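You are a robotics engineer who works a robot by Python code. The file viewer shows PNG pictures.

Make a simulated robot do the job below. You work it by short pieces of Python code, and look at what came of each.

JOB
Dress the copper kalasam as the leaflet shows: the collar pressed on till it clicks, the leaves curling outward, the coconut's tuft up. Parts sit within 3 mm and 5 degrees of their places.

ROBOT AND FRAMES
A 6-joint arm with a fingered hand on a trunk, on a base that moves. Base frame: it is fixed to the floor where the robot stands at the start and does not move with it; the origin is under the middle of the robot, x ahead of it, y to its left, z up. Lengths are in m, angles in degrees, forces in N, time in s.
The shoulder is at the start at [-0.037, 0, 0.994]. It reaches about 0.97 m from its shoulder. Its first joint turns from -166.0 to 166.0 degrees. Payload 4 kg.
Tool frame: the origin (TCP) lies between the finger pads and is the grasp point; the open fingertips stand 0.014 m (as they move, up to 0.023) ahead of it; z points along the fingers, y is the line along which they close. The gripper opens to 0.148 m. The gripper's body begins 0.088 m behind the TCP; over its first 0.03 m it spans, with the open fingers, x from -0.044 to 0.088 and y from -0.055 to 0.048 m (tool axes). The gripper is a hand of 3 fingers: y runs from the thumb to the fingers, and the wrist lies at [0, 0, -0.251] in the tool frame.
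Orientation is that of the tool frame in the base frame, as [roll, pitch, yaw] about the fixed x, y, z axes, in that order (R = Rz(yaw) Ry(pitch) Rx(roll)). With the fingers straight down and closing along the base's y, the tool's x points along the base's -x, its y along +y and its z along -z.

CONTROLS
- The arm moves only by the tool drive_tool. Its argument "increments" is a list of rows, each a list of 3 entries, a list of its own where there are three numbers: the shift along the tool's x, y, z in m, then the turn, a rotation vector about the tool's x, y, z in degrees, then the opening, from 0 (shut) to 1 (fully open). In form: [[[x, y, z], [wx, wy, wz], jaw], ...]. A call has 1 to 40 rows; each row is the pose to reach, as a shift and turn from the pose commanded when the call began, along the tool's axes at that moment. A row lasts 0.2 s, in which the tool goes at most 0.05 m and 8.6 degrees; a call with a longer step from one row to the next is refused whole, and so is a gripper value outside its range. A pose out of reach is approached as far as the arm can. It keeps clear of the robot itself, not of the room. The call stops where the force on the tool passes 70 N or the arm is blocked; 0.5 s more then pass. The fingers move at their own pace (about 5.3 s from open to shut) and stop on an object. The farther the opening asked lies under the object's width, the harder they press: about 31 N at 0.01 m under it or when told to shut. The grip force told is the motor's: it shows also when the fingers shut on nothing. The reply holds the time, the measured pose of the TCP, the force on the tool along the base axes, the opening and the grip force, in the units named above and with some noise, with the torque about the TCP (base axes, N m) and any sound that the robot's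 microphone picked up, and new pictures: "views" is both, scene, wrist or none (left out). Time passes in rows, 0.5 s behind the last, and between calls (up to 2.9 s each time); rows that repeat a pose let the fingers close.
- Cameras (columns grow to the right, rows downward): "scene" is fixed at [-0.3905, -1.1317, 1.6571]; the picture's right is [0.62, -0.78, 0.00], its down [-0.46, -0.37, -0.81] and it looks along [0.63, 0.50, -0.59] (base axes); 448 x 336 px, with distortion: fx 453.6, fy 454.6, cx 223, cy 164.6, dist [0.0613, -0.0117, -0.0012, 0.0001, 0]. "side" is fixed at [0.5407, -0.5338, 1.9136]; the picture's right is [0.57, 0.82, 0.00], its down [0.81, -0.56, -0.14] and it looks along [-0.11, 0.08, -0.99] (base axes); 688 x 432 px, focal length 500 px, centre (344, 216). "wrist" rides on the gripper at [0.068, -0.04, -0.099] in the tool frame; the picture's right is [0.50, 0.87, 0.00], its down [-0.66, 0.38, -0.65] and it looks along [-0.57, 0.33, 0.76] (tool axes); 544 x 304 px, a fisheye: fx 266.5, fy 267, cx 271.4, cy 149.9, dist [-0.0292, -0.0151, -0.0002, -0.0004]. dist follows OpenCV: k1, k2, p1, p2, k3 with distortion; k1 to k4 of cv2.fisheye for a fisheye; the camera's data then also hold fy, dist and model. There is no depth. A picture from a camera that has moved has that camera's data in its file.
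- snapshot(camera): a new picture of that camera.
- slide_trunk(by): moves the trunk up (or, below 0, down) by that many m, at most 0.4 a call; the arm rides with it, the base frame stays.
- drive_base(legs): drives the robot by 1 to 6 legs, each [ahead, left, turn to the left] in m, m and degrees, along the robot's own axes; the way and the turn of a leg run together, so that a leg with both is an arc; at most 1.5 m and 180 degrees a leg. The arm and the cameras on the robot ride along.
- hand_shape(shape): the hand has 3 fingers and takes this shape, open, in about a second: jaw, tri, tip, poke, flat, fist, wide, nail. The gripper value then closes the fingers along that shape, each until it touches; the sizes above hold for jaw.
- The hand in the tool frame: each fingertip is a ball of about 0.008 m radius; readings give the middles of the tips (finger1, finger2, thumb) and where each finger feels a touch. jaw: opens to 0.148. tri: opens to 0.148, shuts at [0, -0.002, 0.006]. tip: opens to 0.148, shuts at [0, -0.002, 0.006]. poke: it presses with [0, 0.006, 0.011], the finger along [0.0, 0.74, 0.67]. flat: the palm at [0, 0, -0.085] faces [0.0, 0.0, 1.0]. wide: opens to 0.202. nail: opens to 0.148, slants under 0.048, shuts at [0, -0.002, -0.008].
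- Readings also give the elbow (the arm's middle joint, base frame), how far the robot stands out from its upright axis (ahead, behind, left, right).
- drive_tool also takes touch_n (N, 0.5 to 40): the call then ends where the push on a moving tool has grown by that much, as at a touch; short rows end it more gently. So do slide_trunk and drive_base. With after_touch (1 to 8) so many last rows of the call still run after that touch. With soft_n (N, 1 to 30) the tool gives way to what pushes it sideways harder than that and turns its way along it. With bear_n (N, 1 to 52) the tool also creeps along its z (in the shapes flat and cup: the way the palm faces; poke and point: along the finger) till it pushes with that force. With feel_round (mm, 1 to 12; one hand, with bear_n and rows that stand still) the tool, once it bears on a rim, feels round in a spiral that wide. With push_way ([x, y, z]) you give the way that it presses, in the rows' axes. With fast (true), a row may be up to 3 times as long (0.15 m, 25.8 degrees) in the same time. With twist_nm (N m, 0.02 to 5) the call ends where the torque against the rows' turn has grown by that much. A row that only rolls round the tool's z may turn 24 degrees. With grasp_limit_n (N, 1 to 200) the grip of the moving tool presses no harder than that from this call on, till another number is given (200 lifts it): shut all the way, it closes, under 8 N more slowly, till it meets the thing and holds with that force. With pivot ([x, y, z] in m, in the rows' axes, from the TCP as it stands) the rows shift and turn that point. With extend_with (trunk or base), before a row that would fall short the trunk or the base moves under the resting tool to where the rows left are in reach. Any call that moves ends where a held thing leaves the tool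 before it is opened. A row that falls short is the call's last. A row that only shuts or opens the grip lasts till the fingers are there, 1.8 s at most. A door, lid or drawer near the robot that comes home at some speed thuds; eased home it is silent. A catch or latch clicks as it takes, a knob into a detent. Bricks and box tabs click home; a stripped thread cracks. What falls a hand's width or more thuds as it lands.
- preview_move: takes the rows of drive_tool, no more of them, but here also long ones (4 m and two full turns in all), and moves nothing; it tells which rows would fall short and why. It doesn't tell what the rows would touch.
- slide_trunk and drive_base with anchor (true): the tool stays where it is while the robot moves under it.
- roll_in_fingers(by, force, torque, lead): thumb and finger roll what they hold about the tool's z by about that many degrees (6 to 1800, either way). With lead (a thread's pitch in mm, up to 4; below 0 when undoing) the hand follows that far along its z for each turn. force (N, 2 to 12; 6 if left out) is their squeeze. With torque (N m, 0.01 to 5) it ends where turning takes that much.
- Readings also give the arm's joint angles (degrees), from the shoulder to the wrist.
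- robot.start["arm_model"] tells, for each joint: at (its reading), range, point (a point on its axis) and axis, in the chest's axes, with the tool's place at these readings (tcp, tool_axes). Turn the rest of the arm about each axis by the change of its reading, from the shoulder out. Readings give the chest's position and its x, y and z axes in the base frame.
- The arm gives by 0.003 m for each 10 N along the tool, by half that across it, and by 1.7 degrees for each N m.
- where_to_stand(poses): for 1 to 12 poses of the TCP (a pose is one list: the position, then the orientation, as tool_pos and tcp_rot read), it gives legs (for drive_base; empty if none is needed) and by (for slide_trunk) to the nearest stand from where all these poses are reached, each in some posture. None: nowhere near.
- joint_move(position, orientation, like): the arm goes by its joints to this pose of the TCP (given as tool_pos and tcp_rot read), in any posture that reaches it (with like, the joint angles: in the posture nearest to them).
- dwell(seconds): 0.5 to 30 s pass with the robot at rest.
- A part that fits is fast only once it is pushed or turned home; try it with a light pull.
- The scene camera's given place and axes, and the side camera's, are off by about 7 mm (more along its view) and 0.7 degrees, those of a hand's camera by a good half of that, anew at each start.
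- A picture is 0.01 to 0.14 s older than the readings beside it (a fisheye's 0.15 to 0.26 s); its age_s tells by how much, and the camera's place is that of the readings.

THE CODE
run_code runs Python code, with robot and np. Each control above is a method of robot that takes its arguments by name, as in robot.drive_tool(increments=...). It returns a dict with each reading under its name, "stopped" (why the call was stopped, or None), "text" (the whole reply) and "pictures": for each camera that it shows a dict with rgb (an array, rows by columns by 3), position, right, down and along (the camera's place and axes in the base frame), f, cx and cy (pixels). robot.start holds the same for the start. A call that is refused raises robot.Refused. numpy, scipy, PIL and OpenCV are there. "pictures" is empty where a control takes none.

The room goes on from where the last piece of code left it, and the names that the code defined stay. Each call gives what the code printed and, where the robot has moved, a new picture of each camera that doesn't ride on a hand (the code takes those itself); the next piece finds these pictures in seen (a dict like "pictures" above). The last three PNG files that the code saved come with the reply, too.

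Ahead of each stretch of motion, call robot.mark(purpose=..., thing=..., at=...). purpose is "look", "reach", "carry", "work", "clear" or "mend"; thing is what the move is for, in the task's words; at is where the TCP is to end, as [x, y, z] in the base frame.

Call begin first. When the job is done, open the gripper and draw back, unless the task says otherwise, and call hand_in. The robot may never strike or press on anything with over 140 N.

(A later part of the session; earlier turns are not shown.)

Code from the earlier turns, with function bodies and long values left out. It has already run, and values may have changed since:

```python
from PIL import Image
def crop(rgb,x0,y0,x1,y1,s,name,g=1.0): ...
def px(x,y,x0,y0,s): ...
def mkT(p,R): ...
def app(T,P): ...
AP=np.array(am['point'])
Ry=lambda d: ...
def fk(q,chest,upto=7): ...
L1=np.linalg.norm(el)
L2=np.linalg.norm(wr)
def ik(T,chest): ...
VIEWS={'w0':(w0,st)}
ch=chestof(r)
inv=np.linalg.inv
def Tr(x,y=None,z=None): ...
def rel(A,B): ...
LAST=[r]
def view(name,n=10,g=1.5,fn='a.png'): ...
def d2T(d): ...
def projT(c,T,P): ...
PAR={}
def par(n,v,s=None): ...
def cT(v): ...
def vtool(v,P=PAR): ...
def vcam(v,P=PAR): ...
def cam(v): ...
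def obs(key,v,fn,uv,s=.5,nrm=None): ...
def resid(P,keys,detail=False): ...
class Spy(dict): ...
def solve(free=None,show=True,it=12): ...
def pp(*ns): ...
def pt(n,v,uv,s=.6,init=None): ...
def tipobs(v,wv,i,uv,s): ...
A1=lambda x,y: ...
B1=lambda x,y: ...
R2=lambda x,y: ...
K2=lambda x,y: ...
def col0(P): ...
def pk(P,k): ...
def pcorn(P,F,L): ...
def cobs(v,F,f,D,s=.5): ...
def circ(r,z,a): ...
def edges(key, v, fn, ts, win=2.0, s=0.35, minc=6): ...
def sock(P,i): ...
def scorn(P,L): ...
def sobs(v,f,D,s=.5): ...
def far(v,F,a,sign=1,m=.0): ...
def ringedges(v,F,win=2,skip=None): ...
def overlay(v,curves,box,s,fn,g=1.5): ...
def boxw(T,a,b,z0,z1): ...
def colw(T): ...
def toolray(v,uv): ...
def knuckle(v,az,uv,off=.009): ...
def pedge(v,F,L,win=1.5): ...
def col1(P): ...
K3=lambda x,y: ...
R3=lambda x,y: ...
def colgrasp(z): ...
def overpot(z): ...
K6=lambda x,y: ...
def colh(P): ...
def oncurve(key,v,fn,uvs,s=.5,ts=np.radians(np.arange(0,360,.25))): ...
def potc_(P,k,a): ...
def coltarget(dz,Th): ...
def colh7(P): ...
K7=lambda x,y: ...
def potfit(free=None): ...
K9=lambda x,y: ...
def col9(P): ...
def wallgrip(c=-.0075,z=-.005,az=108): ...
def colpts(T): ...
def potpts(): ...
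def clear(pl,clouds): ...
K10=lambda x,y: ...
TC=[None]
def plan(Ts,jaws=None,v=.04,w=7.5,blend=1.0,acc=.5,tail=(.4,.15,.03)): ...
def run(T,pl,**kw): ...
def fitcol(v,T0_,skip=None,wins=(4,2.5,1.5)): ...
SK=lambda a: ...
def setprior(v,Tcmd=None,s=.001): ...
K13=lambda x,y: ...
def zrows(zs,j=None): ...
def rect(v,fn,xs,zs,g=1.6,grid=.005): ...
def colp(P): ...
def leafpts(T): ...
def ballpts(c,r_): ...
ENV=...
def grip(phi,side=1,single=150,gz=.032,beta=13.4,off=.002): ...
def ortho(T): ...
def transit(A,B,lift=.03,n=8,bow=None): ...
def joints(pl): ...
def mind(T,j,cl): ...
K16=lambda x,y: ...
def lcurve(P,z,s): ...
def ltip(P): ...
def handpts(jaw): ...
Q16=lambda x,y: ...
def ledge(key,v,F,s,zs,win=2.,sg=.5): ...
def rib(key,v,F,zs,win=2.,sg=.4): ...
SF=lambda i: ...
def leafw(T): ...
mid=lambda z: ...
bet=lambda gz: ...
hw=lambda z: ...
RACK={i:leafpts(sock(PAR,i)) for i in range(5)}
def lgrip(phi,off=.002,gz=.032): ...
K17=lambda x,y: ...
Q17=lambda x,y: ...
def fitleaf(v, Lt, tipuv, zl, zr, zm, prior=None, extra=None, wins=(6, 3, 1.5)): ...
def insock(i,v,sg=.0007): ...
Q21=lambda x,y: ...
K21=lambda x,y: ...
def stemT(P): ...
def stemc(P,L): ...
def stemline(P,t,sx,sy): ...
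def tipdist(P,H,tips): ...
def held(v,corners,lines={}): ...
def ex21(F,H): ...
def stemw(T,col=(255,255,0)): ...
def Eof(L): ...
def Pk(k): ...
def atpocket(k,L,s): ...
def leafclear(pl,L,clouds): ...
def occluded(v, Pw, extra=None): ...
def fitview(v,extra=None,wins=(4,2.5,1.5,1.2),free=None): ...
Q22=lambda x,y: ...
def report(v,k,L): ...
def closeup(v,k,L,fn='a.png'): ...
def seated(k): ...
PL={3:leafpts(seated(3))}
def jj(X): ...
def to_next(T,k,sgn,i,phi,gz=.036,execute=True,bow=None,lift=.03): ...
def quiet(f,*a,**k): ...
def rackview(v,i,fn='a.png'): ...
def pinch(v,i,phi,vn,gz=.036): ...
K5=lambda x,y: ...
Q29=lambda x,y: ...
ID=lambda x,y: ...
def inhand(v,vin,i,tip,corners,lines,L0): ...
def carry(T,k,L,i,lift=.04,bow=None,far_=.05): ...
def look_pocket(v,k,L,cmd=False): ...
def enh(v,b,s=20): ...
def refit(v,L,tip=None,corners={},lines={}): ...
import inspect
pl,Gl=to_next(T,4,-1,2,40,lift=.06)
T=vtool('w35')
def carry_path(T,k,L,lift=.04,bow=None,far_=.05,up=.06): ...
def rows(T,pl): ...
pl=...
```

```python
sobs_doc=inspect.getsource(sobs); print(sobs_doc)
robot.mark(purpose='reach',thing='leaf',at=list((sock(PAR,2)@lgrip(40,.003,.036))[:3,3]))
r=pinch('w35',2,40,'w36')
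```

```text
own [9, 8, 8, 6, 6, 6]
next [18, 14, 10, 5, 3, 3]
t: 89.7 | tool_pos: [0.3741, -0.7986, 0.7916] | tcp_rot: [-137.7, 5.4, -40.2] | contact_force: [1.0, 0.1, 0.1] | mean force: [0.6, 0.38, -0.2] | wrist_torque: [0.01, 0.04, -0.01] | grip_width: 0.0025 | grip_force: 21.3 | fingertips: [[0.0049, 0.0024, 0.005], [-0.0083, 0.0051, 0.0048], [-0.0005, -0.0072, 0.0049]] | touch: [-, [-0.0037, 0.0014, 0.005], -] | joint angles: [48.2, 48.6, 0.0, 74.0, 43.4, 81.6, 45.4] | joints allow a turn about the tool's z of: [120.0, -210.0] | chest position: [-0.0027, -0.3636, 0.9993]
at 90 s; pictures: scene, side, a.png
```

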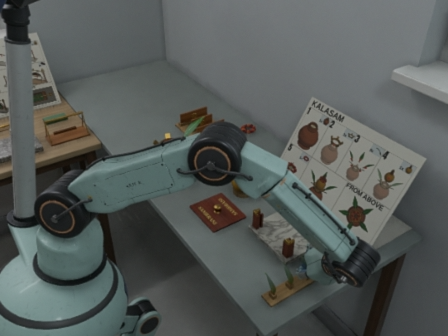

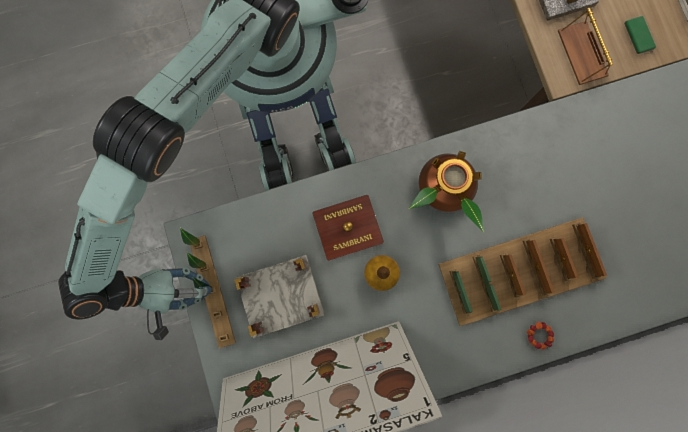

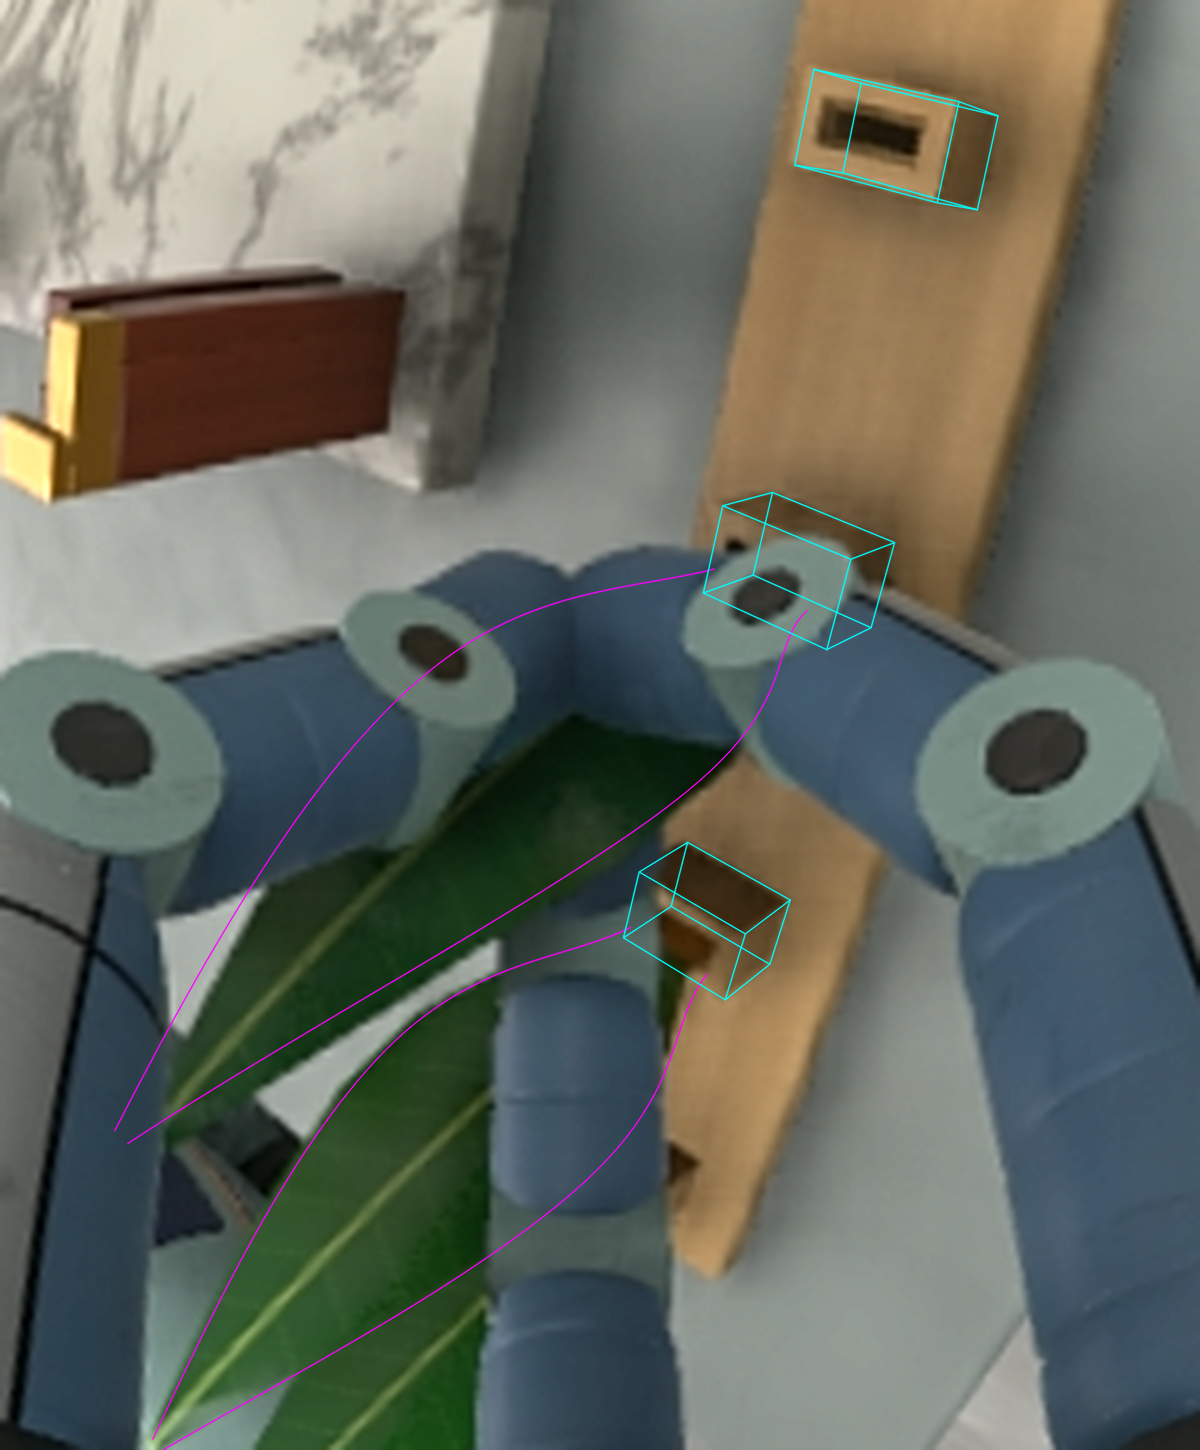

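```python
T=TC[0]; Lx=inv(lgrip(40,.003,.036))
robot.mark(purpose='carry',thing='leaf',at=list(atpocket(0,Lx,-.0153)[:3,3]))
r=run(T,plan([T,Tr(0,0,.027)@T],v=.012,acc=.35))
view('w37',14,fn=None); setprior('w37',TC[0],.001)
L0=inv(vtool('w36'))@sock(PAR,2); Lw=vtool('w37')@L0
overlay('w37',leafw(Lw)+stemw(Lw),(170,70,380,260),6,'a.png')
b=(285,80,345,125)
Image.fromarray(enh('w37',b,14)).save('b.png')
```

```text
t: 91.2 | tool_pos: [0.3752, -0.8011, 0.8185] | tcp_rot: [-137.8, 5.4, -40.2] | contact_force: [-0.3, -0.6, -0.1] | wrist_torque: [0.01, -0.02, -0.03] | grip_width: 0.0025 | grip_force: 21.8 | fingertips: [[0.0049, 0.0024, 0.005], [-0.0083, 0.0051, 0.0048], [-0.0005, -0.0072, 0.0049]] | touch: [-, [-0.0036, 0.0022, 0.0042], -] | joint angles: [48.6, 46.1, 0.0, 73.9, 43.0, 83.7, 46.9] | joints allow a turn about the tool's z of: [120.0, -220.0] | chest position: [-0.0028, -0.3636, 0.9993]
at 91 s; pictures: scene, side, a.png, b.png
```

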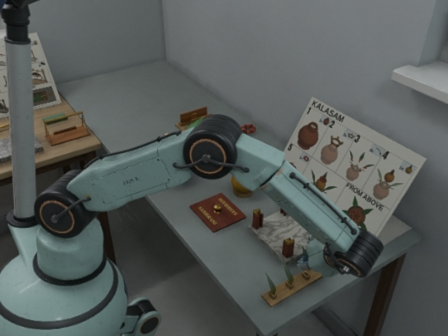

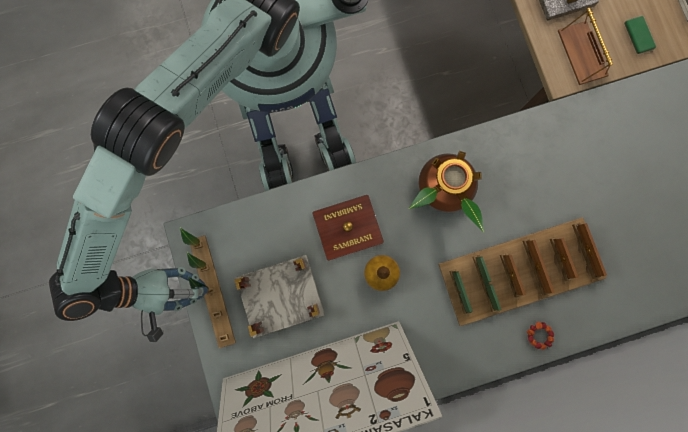

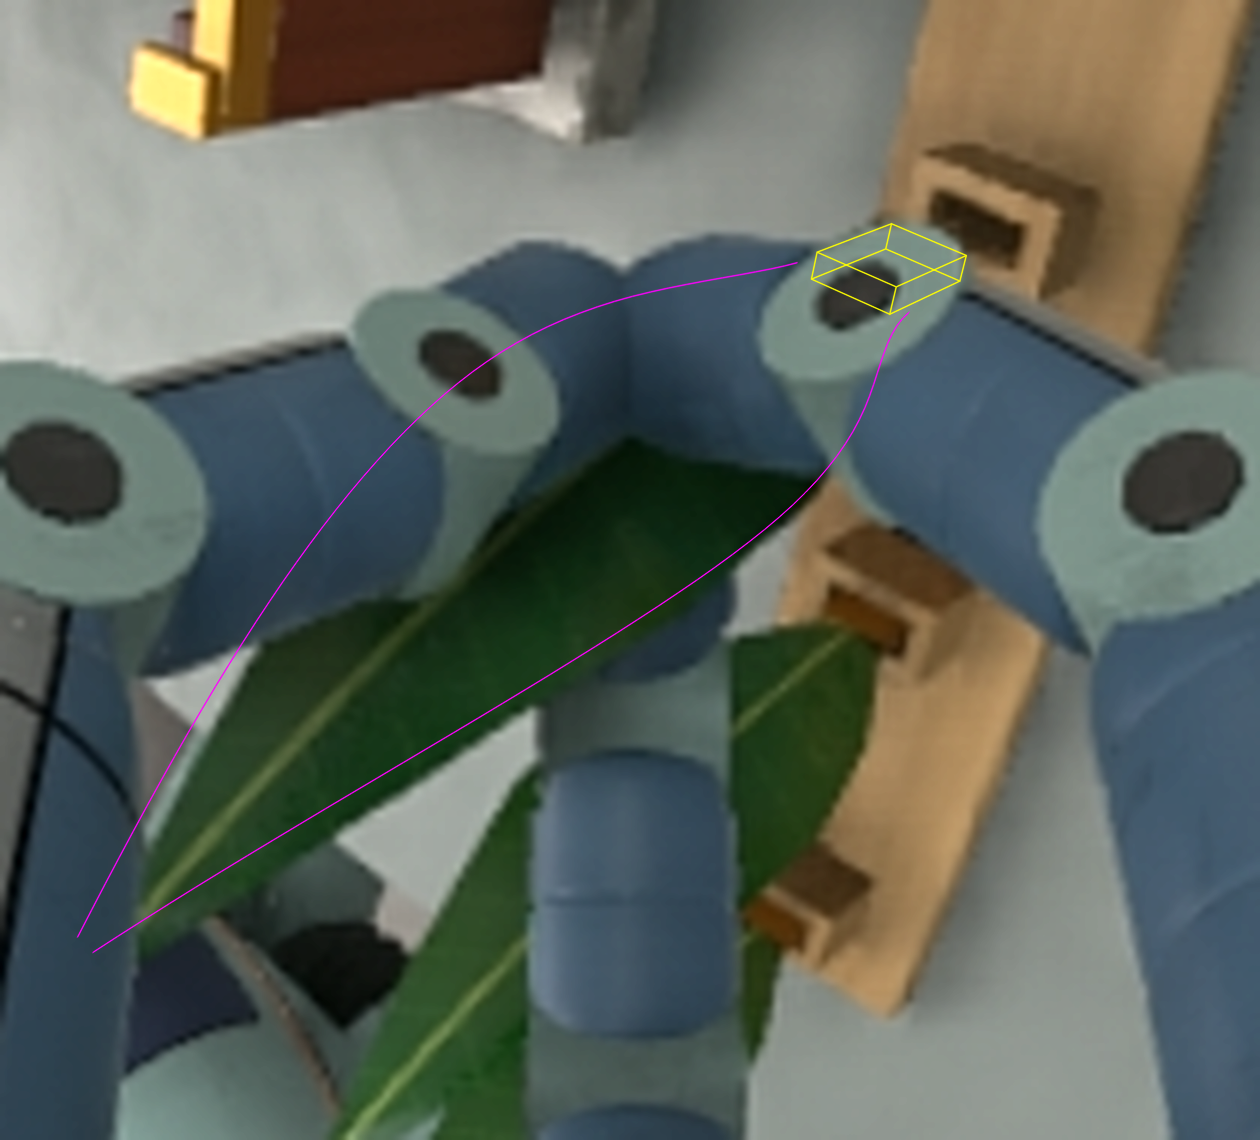

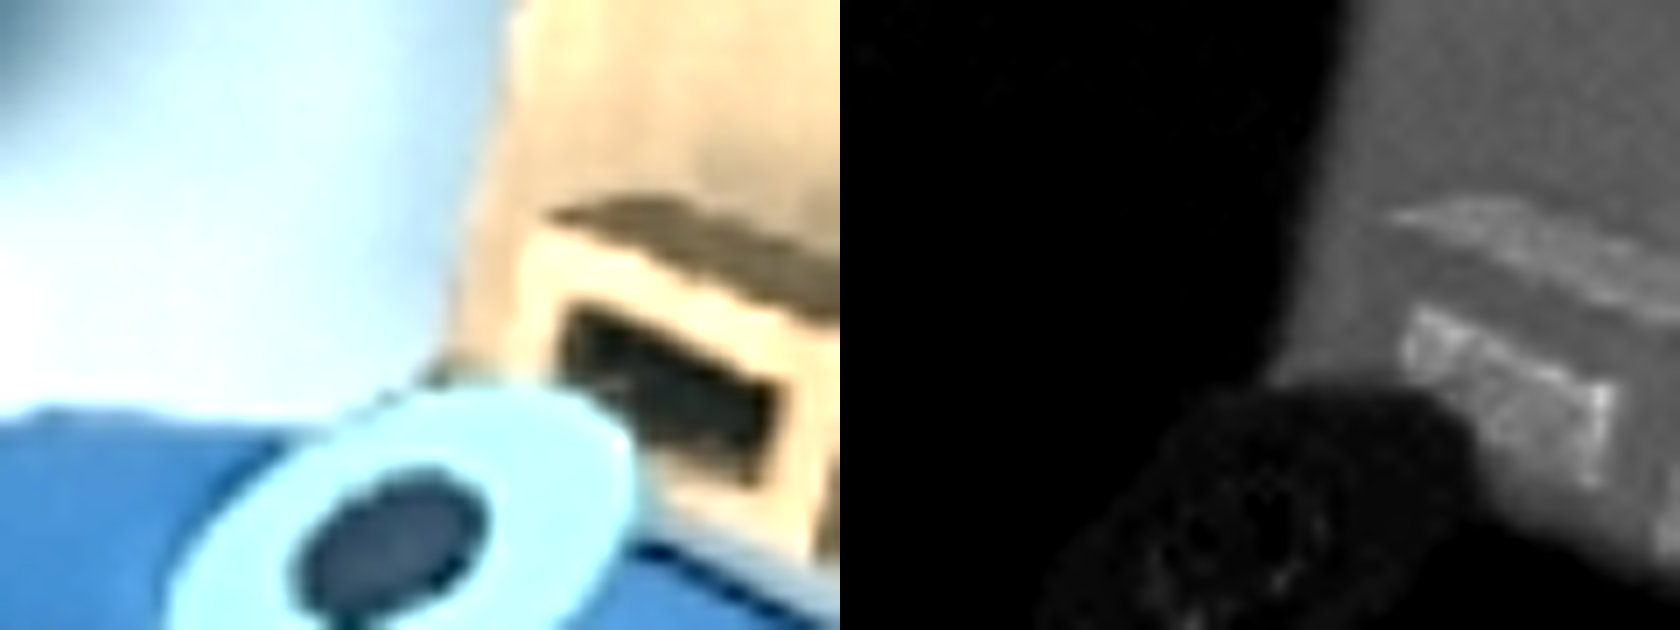

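```python
b=(302,96,336,122)
a1=overlay('w37',stemw(Lw),b,24,None,1.5); a2=crop(VIEWS['w37'][0]['rgb'],*b,24,None,1.5)
Image.fromarray(np.hstack([np.array(a1),np.array(a2)])).save('a.png')
crop(VIEWS['w36'][0]['rgb'],275,0,375,210,7,'b.png',1.3)
for m in (1,2,3):
    print(m,[( (sx,sy,z),projT(VIEWS['w36'][0],vcam('w36'),scorn(PAR,[(m,sx,sy,z)]))[0].round(1)) for sx in(1,-1) for sy in (1,-1) for z in (1,)])
```

```text
1 [((1, 1, 1), array([313.5, 192.4])), ((1, -1, 1), array([293.7, 180.8])), ((-1, 1, 1), array([317.6, 179.5])), ((-1, -1, 1), array([297., 168.]))]
2 [((1, 1, 1), array([333.7, 125. ])), ((1, -1, 1), array([310.1, 114.5])), ((-1, 1, 1), array([338.4, 108. ])), ((-1, -1, 1), array([314.,  98.]))]
3 [((1, 1, 1), array([355. ,  41.5])), ((1, -1, 1), array([328.1,  34.1])), ((-1, 1, 1), array([359.1,  22.7])), ((-1, -1, 1), array([331.7,  16.1]))]
at 91 s; pictures: a.png, b.png
```

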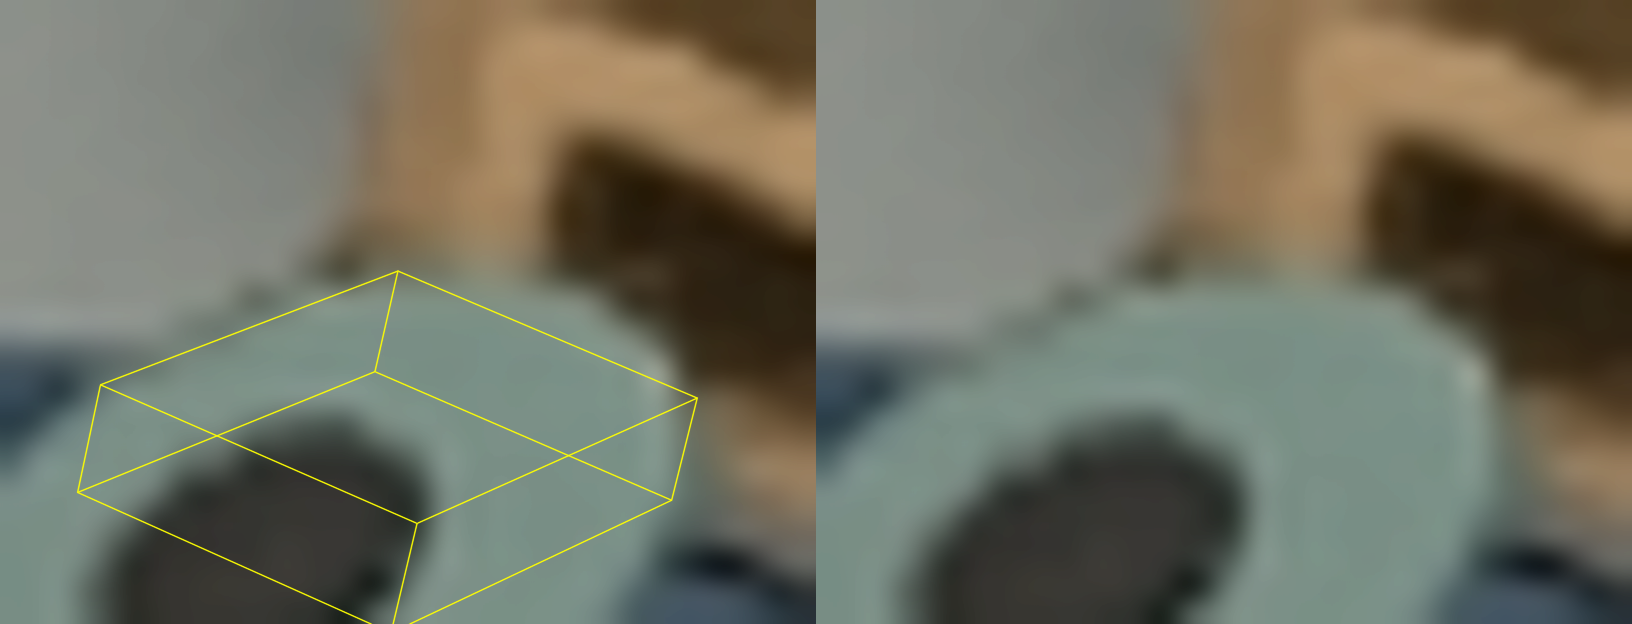

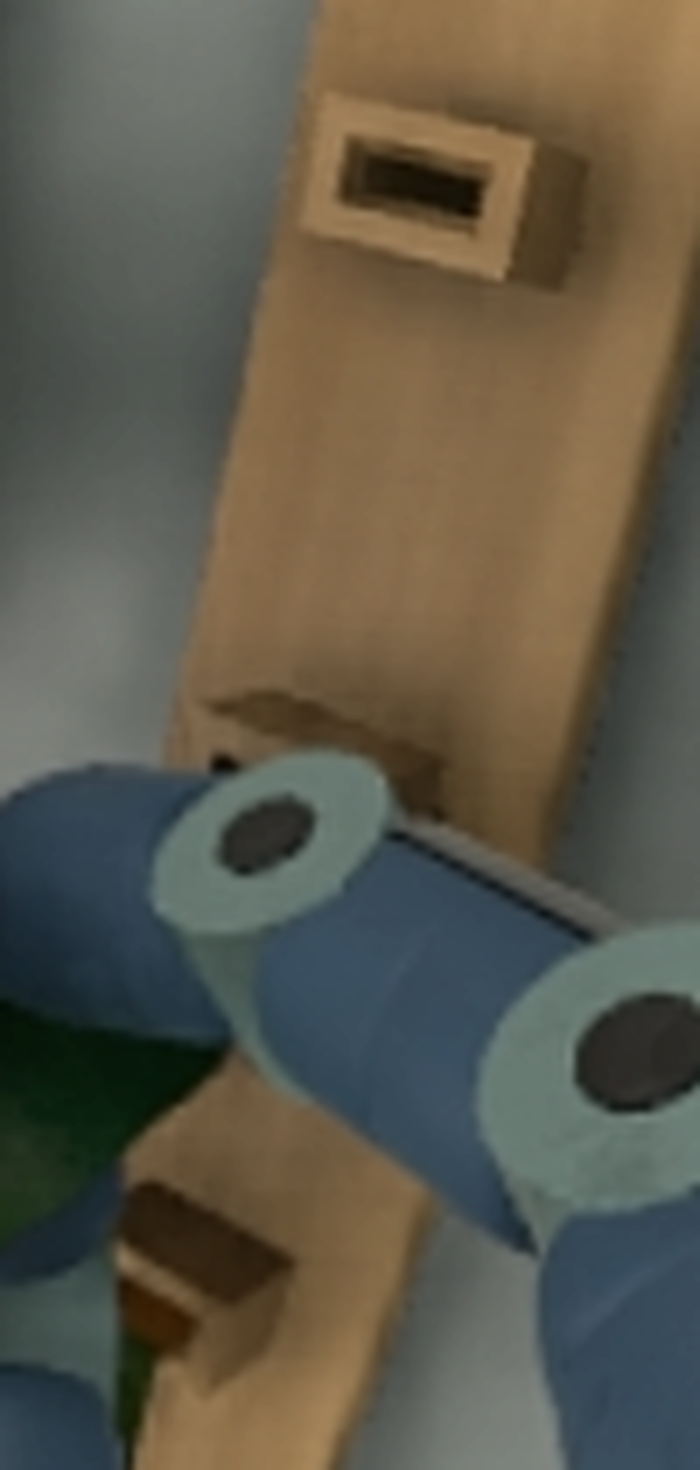

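```python
f=lambda x,y:px(x,y,275,0,7)
sobs('w36',f,{(3,-1,-1,0):(323,93),(3,-1,1,0):(533,140),(3,1,1,0):(505,280),(3,1,-1,0):(300,230),(3,-1,1,1):(587,160),(3,1,1,1):(562,291),(2,-1,-1,0):(200,706),(2,-1,-1,1):(272,688),(2,-1,1,1):(442,755),(1,-1,-1,1):(148,1178),(1,-1,1,1):(297,1260),(1,-1,1,0):(230,1308),(1,1,1,0):(203,1398)})
solve(['d_w36']); pp('d_w36')
g=lambda x,y:px(x,y,302,96,24)
L0=inv(vtool('w36'))@sock(PAR,2)@Tr(0,0,.0007)@Ry(2.2)
L37=inhand('w37','w36',2,None,{(-1,-1):g(400,222)},{(-1,-1):[g(250,288),g(330,252)]},L0)
print(rel(inv(vtool('w36'))@sock(PAR,2)@Eof(np.eye(4)),Eof(L37)))
```

```text
rms 0.57 bad {}
d_w36 [ 0.0007  0.0001 -0.0004 -0.0001 -0.0003 -0.0009] +- [0.0001 0.0002 0.0003 0.002  0.0019 0.0015]
Traceback (most recent call last):
  File "code81", line 5, in <module>
    L0=inv(vtool('w36'))@sock(PAR,2)@Tr(0,0,.0007)@Ry(2.2)
       ~~~~~~~~~~~~~~~~~~~~~~~~~~~~~~~~~~~~~~~~~~~^~~~~~~~
ValueError: matmul: Input operand 1 has a mismatch in its core dimension 0, with gufunc signature (n?,k),(k,m?)->(n?,m?) (size 3 is different from 4)
at 91 s; pictures: none, as the robot has not moved
```

```python
L0=inv(vtool('w36'))@sock(PAR,2)@mkT([0,0,.0007],Ry(2.2))
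L37=inhand('w37','w36',2,None,{(-1,-1):g(400,222)},{(-1,-1):[g(250,288),g(330,252)]},L0)
print(rel(inv(vtool('w36'))@sock(PAR,2)@Eof(np.eye(4)),Eof(L37)))
```

```text
rms 0.81 bad {}
(np.int64(4), np.int64(14), np.int64(8)) [-0.0005  0.0007 -0.0007] [-0.6179  0.447  -1.2997] +- [0.0004 0.0003 0.0003] [0.4903 0.5994 0.616 ]
(array([-0.0008,  0.0005,  0.0001]), array([-0.6428,  2.6468, -1.2877])) [-0.0062  0.0065 -0.0065]
(array([-0.0014,  0.0004,  0.    ]), array([-0.6029,  2.6468, -1.3069]))
at 91 s; pictures: a.png
```

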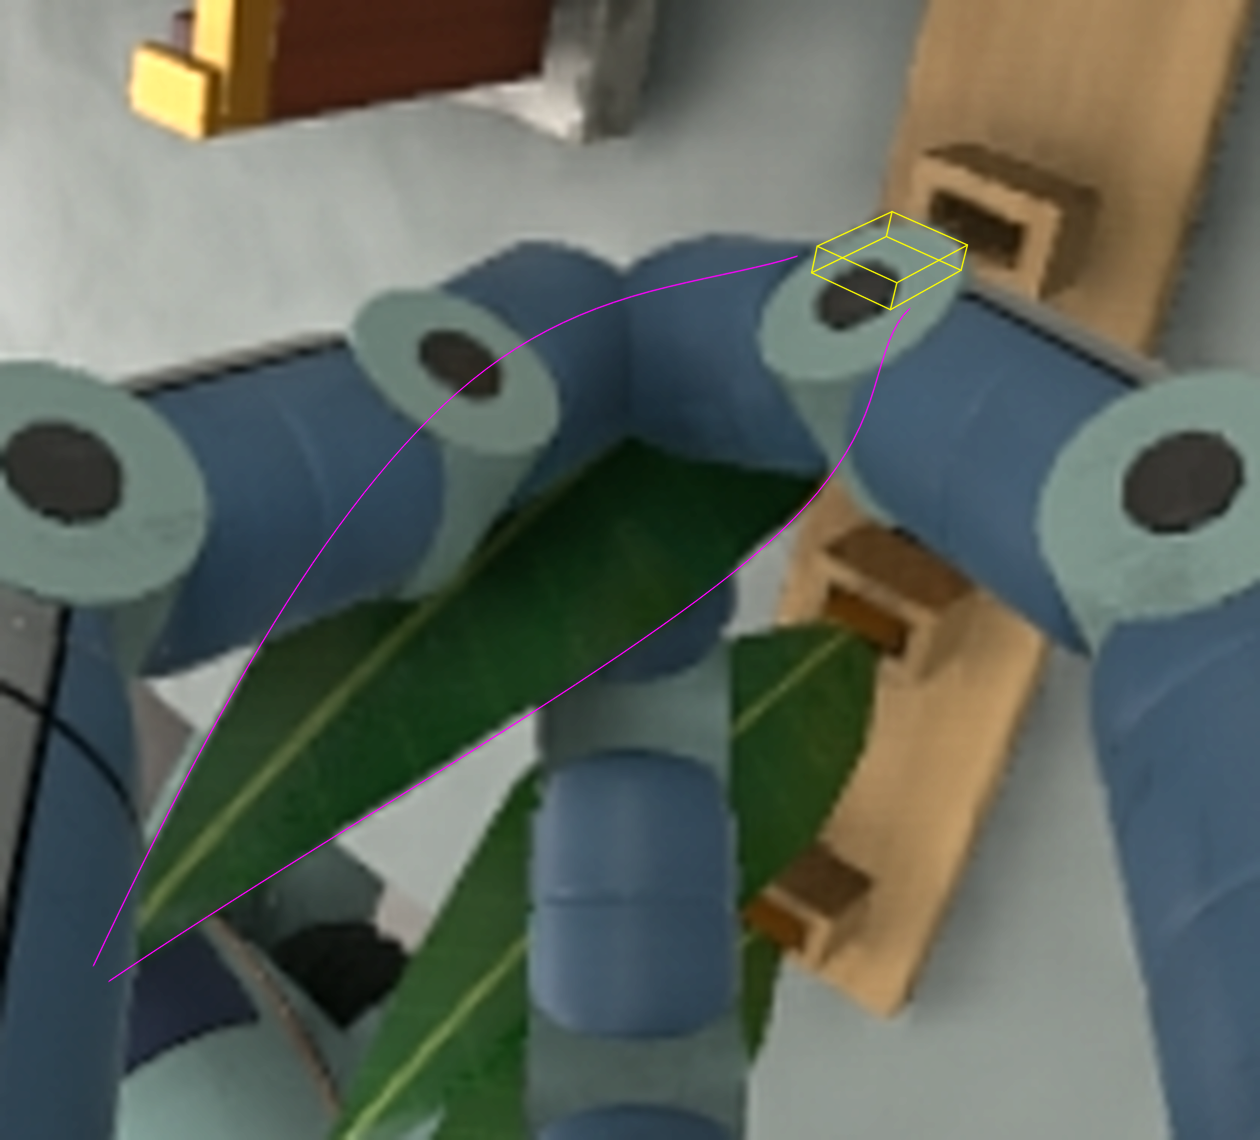

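```python
T=vtool('w37'); L=L37
def evalp(pl,L,i):
    Q=np.array([ik(B,ch)[0] for B,_ in pl]); 
    print('rows',len(pl),'J6max',Q[:,5].max().round(0),'J4max',Q[:,3].max().round(0),'J1',Q[:,0].min().round(0))
    cl={'posts':ENV['posts'],'pot':ENV['pot'],'placed':np.concatenate(list(PL.values()))}
    if i: cl['rack']=np.concatenate([RACK[m] for m in range(i)])
    clear(pl,{k:cl[k] for k in cl if k in('placed','rack')}); leafclear(pl,L,{k:cl[k] for k in cl if k!='rack'})
U3=np.array([.953,-.304,0]); V3=np.array([.304,.953,0])
for lift,bow in ((.09,None),(.08,-.05*U3),(.07,-.1*U3)):
    print(lift,bow); pl=carry_path(T,0,L,lift,bow,.04); evalp(pl,L,2)
```

```text
0.09 None
Traceback (most recent call last):
  File "code40", line 25, in transit
    qa=ik(A,ch)[0]; qb=ik(B,ch)[0]; out=[]
       ~~^^^^^^
  File "code7", line 21, in ik
    M=(Rz(-q1)@Ry(q2+q4)).T@X[:3,:3]@Z[:3,:3].T
               ~~^^^^^^^
  File "code7", line 4, in <lambda>
    Rx=lambda d:rv([1,0,0],d); Ry=lambda d:rv([0,1,0],d); Rz=lambda d:rv([0,0,1],d)
                                           ~~^^^^^^^^^^^
  File "code7", line 3, in <lambda>
    rv=lambda a,d:Rot.from_rotvec(np.array(a,float)/np.linalg.norm(a)*np.radians(d)).as_matrix()
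                  ~~~~~~~~~~~~~~~^^^^^^^^^^^^^^^^^^^^^^^^^^^^^^^^^^^^^^^^^^^^^^^^^^^
ValueError: Expected `rot_vec` to have shape (3,) or (N, 3), got (624, 816, 3)
at 91 s; pictures: none, as the robot has not moved
```

```python
_el=app(fk(np.zeros(7),np.eye(4),3),AP[3])-AP[1]; _wr=app(fk(np.zeros(7),np.eye(4),5),AP[5])-AP[1]-_el
a1=np.arctan2(_el[0],_el[2]); a2=np.arctan2(_wr[0],_wr[2]); print(L1,np.linalg.norm(_el),L2,np.linalg.norm(_wr))
print(ik(T,ch),LAST[0]['joint angles'])
import types,dis
used=set()
def names(co):
    for ins in dis.get_instructions(co):
        if ins.opname=='LOAD_GLOBAL': used.add(ins.argval)
    for c_ in co.co_consts:
        if isinstance(c_,types.CodeType): names(c_)
for n_,f_ in list(globals().items()):
    if isinstance(f_,types.FunctionType) and f_.__code__.co_filename.startswith('code'): names(f_.__code__)
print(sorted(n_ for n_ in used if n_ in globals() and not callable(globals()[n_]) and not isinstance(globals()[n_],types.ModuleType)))
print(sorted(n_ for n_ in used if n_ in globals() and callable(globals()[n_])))
for lift,bow in ((.09,None),(.08,-.05*U3),(.07,-.1*U3)):
    print(lift,bow); pl=carry_path(T,0,L,lift,bow,.04); evalp(pl,L,2)
```

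```text
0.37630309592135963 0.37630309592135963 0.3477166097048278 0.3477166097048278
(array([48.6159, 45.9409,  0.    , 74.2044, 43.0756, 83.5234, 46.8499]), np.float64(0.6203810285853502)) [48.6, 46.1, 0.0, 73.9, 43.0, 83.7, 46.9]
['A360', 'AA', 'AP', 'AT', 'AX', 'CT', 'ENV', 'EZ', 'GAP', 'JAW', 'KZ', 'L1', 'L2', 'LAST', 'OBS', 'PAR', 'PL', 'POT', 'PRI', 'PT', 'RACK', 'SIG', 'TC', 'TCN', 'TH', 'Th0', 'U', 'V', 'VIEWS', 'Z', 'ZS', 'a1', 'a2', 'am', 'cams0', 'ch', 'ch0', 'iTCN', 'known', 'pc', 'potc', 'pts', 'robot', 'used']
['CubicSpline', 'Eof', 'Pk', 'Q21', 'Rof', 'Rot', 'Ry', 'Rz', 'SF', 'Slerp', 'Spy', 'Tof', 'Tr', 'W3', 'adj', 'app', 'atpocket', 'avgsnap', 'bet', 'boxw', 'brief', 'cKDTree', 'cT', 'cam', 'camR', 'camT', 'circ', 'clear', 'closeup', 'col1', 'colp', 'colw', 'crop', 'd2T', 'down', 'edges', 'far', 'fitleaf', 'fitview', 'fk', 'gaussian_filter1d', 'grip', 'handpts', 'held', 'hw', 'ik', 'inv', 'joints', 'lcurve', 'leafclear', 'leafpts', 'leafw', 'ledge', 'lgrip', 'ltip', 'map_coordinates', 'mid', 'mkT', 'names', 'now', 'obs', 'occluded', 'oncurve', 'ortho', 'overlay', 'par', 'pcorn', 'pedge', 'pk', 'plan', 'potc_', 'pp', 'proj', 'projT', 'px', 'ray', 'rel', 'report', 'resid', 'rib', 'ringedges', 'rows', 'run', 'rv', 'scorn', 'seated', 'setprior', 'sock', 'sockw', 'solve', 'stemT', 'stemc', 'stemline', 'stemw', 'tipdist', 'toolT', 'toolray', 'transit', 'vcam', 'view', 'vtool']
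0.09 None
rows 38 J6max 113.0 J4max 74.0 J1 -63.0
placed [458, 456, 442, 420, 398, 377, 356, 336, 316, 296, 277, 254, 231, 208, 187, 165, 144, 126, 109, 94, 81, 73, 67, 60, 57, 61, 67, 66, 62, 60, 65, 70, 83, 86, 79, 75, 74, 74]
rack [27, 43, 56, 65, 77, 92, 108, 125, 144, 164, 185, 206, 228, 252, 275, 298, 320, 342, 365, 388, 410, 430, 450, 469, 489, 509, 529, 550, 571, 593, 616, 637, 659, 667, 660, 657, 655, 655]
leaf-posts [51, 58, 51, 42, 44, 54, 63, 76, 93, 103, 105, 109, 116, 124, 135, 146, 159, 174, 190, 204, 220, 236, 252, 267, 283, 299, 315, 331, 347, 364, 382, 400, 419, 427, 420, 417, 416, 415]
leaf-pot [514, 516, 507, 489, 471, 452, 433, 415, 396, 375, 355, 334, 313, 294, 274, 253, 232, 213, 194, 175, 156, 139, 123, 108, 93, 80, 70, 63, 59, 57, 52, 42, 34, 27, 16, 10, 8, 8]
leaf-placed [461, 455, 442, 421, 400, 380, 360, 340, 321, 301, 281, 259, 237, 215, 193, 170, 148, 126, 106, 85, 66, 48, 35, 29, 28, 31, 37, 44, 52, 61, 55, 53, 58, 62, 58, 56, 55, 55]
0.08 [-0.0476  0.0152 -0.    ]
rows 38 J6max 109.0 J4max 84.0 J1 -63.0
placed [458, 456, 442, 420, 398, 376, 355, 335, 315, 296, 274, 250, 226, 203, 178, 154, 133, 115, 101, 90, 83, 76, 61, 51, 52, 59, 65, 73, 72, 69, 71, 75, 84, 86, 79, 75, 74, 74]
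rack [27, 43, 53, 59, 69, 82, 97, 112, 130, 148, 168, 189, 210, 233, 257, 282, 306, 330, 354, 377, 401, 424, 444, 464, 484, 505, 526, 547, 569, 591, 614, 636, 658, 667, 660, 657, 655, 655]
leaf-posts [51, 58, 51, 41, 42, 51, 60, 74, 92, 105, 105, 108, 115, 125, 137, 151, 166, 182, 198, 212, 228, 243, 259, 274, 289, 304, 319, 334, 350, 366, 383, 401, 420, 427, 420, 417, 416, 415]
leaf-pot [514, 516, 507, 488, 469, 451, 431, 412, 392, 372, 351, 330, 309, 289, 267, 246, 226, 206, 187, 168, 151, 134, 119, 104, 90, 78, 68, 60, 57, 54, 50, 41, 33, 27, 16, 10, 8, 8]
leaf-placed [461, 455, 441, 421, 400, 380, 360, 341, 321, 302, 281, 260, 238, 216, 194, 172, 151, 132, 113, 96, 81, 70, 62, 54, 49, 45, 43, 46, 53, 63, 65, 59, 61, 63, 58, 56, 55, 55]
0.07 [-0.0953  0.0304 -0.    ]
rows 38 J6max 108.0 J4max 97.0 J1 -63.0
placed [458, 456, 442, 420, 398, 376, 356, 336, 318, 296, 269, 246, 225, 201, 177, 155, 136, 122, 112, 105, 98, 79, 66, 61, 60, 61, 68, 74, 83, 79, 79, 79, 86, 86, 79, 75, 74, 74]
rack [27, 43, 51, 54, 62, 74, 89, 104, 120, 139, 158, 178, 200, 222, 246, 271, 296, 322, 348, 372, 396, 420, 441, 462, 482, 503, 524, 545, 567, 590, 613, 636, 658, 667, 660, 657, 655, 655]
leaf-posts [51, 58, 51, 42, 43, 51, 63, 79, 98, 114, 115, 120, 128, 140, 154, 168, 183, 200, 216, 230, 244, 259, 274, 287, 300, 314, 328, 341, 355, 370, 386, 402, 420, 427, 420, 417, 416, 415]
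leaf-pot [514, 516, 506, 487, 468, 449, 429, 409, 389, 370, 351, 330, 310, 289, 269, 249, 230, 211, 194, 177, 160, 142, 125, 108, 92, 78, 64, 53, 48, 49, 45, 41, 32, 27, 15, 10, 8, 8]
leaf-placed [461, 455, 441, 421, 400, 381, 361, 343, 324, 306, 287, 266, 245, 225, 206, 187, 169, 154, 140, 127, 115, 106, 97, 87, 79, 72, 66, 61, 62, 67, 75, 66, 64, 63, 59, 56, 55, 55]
at 91 s; pictures: none, as the robot has not moved
```

```python
pl=carry_path(T,0,L,.075,-.08*U3,.04); evalp(pl,L,2)
print(robot.preview_move(increments=rows(T,pl))['text'].split('\n')[0])
robot.mark(purpose='carry',thing='leaf',at=list(atpocket(0,L,-.0153)[:3,3]))
try:
    r=run(T,pl)
    look_pocket('w38',0,L,cmd=False)
except robot.Refused as e: print('refused',e)
```

```text
rows 38 J6max 108.0 J4max 92.0 J1 -63.0
placed [458, 456, 442, 420, 398, 376, 355, 336, 316, 298, 272, 248, 226, 201, 177, 154, 134, 117, 106, 97, 95, 78, 64, 57, 56, 60, 67, 74, 80, 75, 76, 78, 85, 86, 79, 75, 74, 74]
rack [27, 43, 52, 56, 65, 77, 92, 107, 124, 142, 162, 182, 203, 226, 250, 275, 300, 326, 350, 374, 398, 422, 443, 463, 483, 504, 525, 546, 568, 590, 613, 636, 658, 667, 660, 657, 655, 655]
leaf-posts [51, 58, 51, 42, 43, 51, 62, 76, 95, 110, 110, 114, 122, 133, 146, 160, 175, 192, 208, 223, 237, 253, 268, 281, 295, 310, 324, 338, 353, 368, 385, 402, 420, 427, 420, 417, 416, 415]
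leaf-pot [514, 516, 507, 488, 468, 450, 430, 410, 390, 371, 350, 329, 309, 288, 267, 247, 227, 208, 190, 172, 155, 140, 125, 109, 92, 78, 65, 55, 51, 51, 47, 41, 32, 27, 16, 10, 8, 8]
leaf-placed [461, 455, 441, 421, 400, 380, 361, 342, 323, 304, 284, 263, 241, 220, 200, 179, 161, 143, 128, 113, 102, 92, 83, 74, 67, 61, 56, 54, 58, 65, 71, 64, 63, 63, 58, 56, 55, 55]
every row is in reach
t: 99.0 | tool_pos: [0.5416, -0.1365, 0.9101] | tcp_rot: [-125.6, -25.5, -148.8] | contact_force: [-0.1, 0.5, -0.3] | wrist_torque: [-0.02, 0.01, 0.0] | grip_width: 0.0027 | grip_force: 21.6 | fingertips: [[0.0049, 0.0024, 0.005], [-0.0083, 0.0051, 0.0048], [-0.0005, -0.0072, 0.0049]] | touch: [-, [-0.0037, 0.0022, 0.0054], -] | joint angles: [-62.8, 48.6, 0.0, 66.4, -56.0, 100.2, -75.7] | joints allow a turn about the tool's z of: [240.0, -90.0] | chest position: [-0.0027, -0.3637, 0.9993]
rms 0.51 bad {}
d_w38 [ 0.0006  0.0009 -0.0005  0.0005 -0.0012 -0.0021] +- [0.0002 0.0003 0.0003 0.0024 0.0021 0.0019]
stem end in pocket frame (mm) [1.6 1.5 8.1] turn [ 0.  -0.   0.1]
force in pocket frame [ 0.4621  0.3687 -0.0225]
at 99 s; pictures: scene, side, a.png, b.png
```

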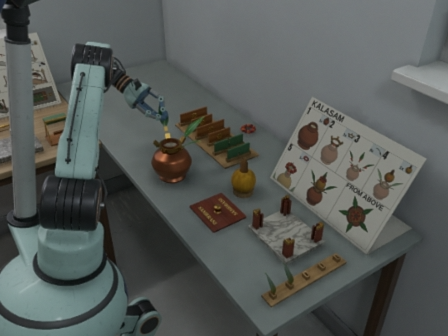

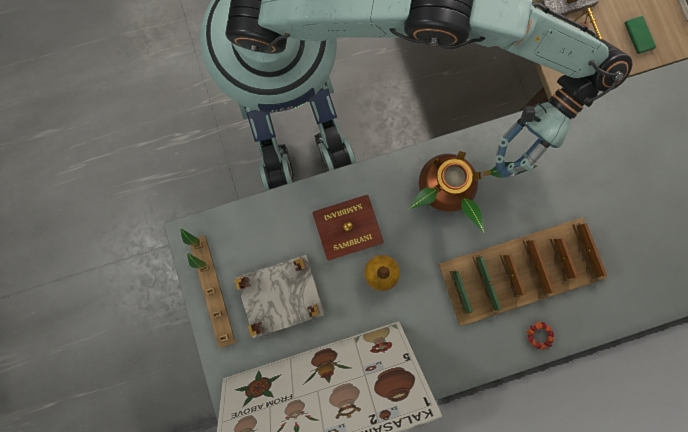

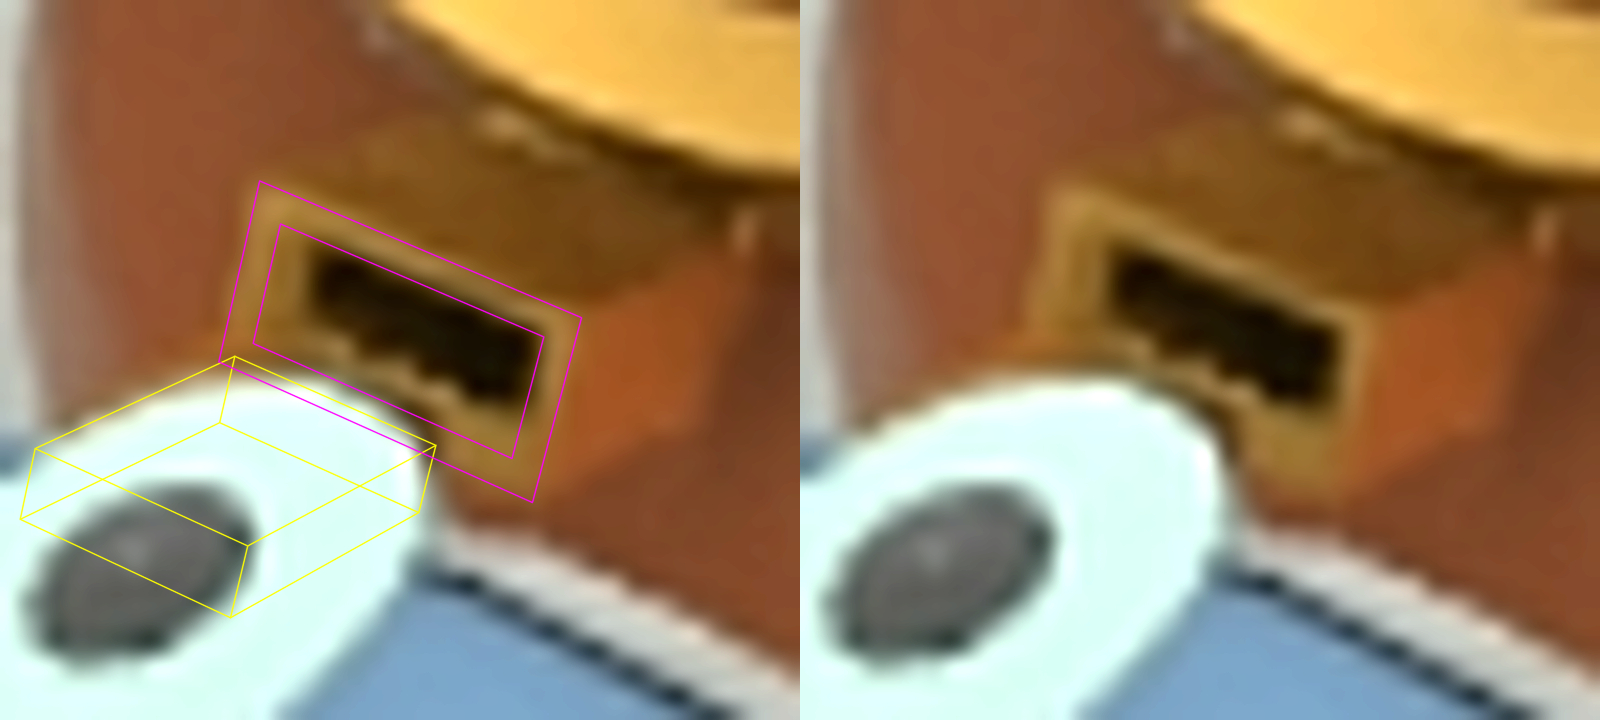

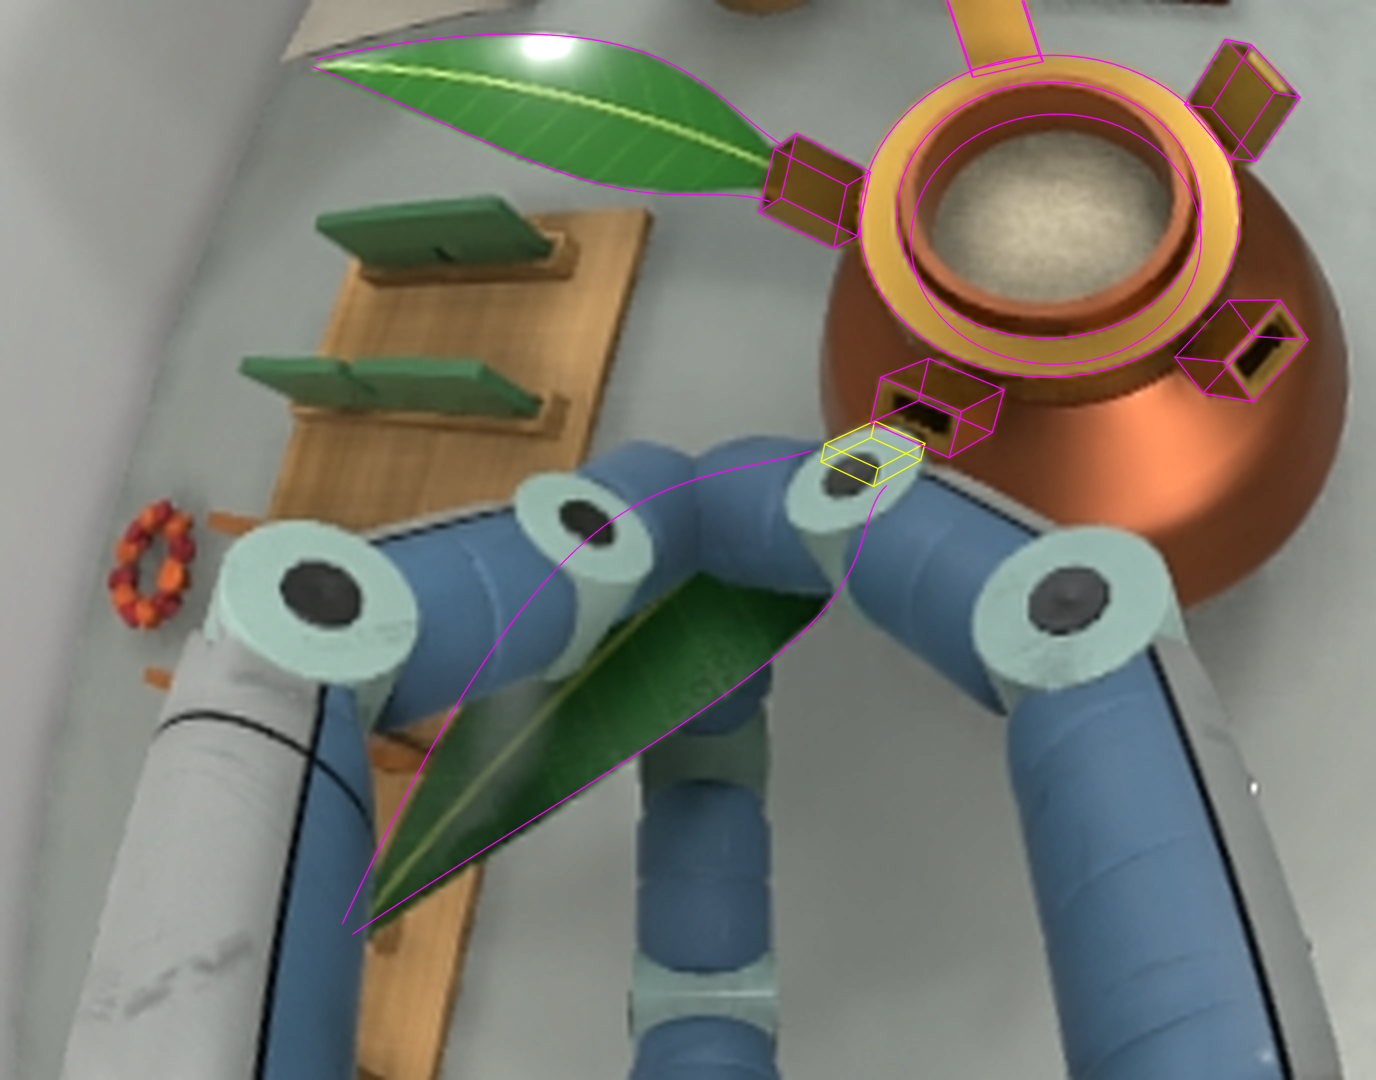

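```python
L38=refit('w38',L); report('w38',0,L38); closeup('w38',0,L38,'c.png')
T=vtool('w38'); L=L38
r=run(T,plan([T,atpocket(0,L,.004),atpocket(0,L,.001)],v=.004),touch_n=3)
look_pocket('w39',0,L,cmd=True)
L39=refit('w39',L); report('w39',0,L39); closeup('w39',0,L39)
```

```text
rms 0.65 bad {}
(np.int64(4), np.int64(16), np.int64(9)) [ 0.0001  0.0001 -0.    ] [-0.5563 -0.0056  1.2897] +- [0.0003 0.0002 0.0002] [0.8414 1.341  0.7013]
stem end in pocket frame (mm) [1.7 1.1 8.1] turn [-0.6 -0.   1.4]
t: 100.4 | tool_pos: [0.5397, -0.1422, 0.9049] | tcp_rot: [-125.1, -25.4, -150.6] | contact_force: [-0.2, 0.9, -0.4] | wrist_torque: [0.05, 0.03, -0.02] | grip_width: 0.0027 | grip_force: 21.4 | fingertips: [[0.0049, 0.0024, 0.005], [-0.0083, 0.0051, 0.0048], [-0.0005, -0.0072, 0.0049]] | touch: [-, [-0.0044, 0.0024, 0.0051], -] | joint angles: [-62.3, 48.7, 0.0, 67.0, -55.6, 100.5, -74.3] | joints allow a turn about the tool's z of: [240.0, -90.0] | chest position: [-0.0027, -0.3636, 0.9993]
rms 0.64 bad {(('pe', 1, 1, -1), 'w39'): 1.9}
d_w39 [-0.0001  0.0013 -0.001   0.0035 -0.0032 -0.0056] +- [0.0002 0.0003 0.0003 0.0023 0.0021 0.0018]
stem end in pocket frame (mm) [-0.6 -1.4 -0.5] turn [-0.1  0.1  0.1]
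force in pocket frame [0.7372 0.6801 0.0633]
rms 0.58 bad {}
(np.int64(5), np.int64(16), np.int64(9)) [0.0001 0.     0.0001] [-0.2384 -0.7678  0.493 ] +- [0.0003 0.0002 0.0002] [0.8538 1.3163 0.6907]
stem end in pocket frame (mm) [ 0.2 -1.6 -0.5] turn [-0.4 -0.7  0.6]
at 100 s; pictures: scene, side, c.png, b.png, a.png
```

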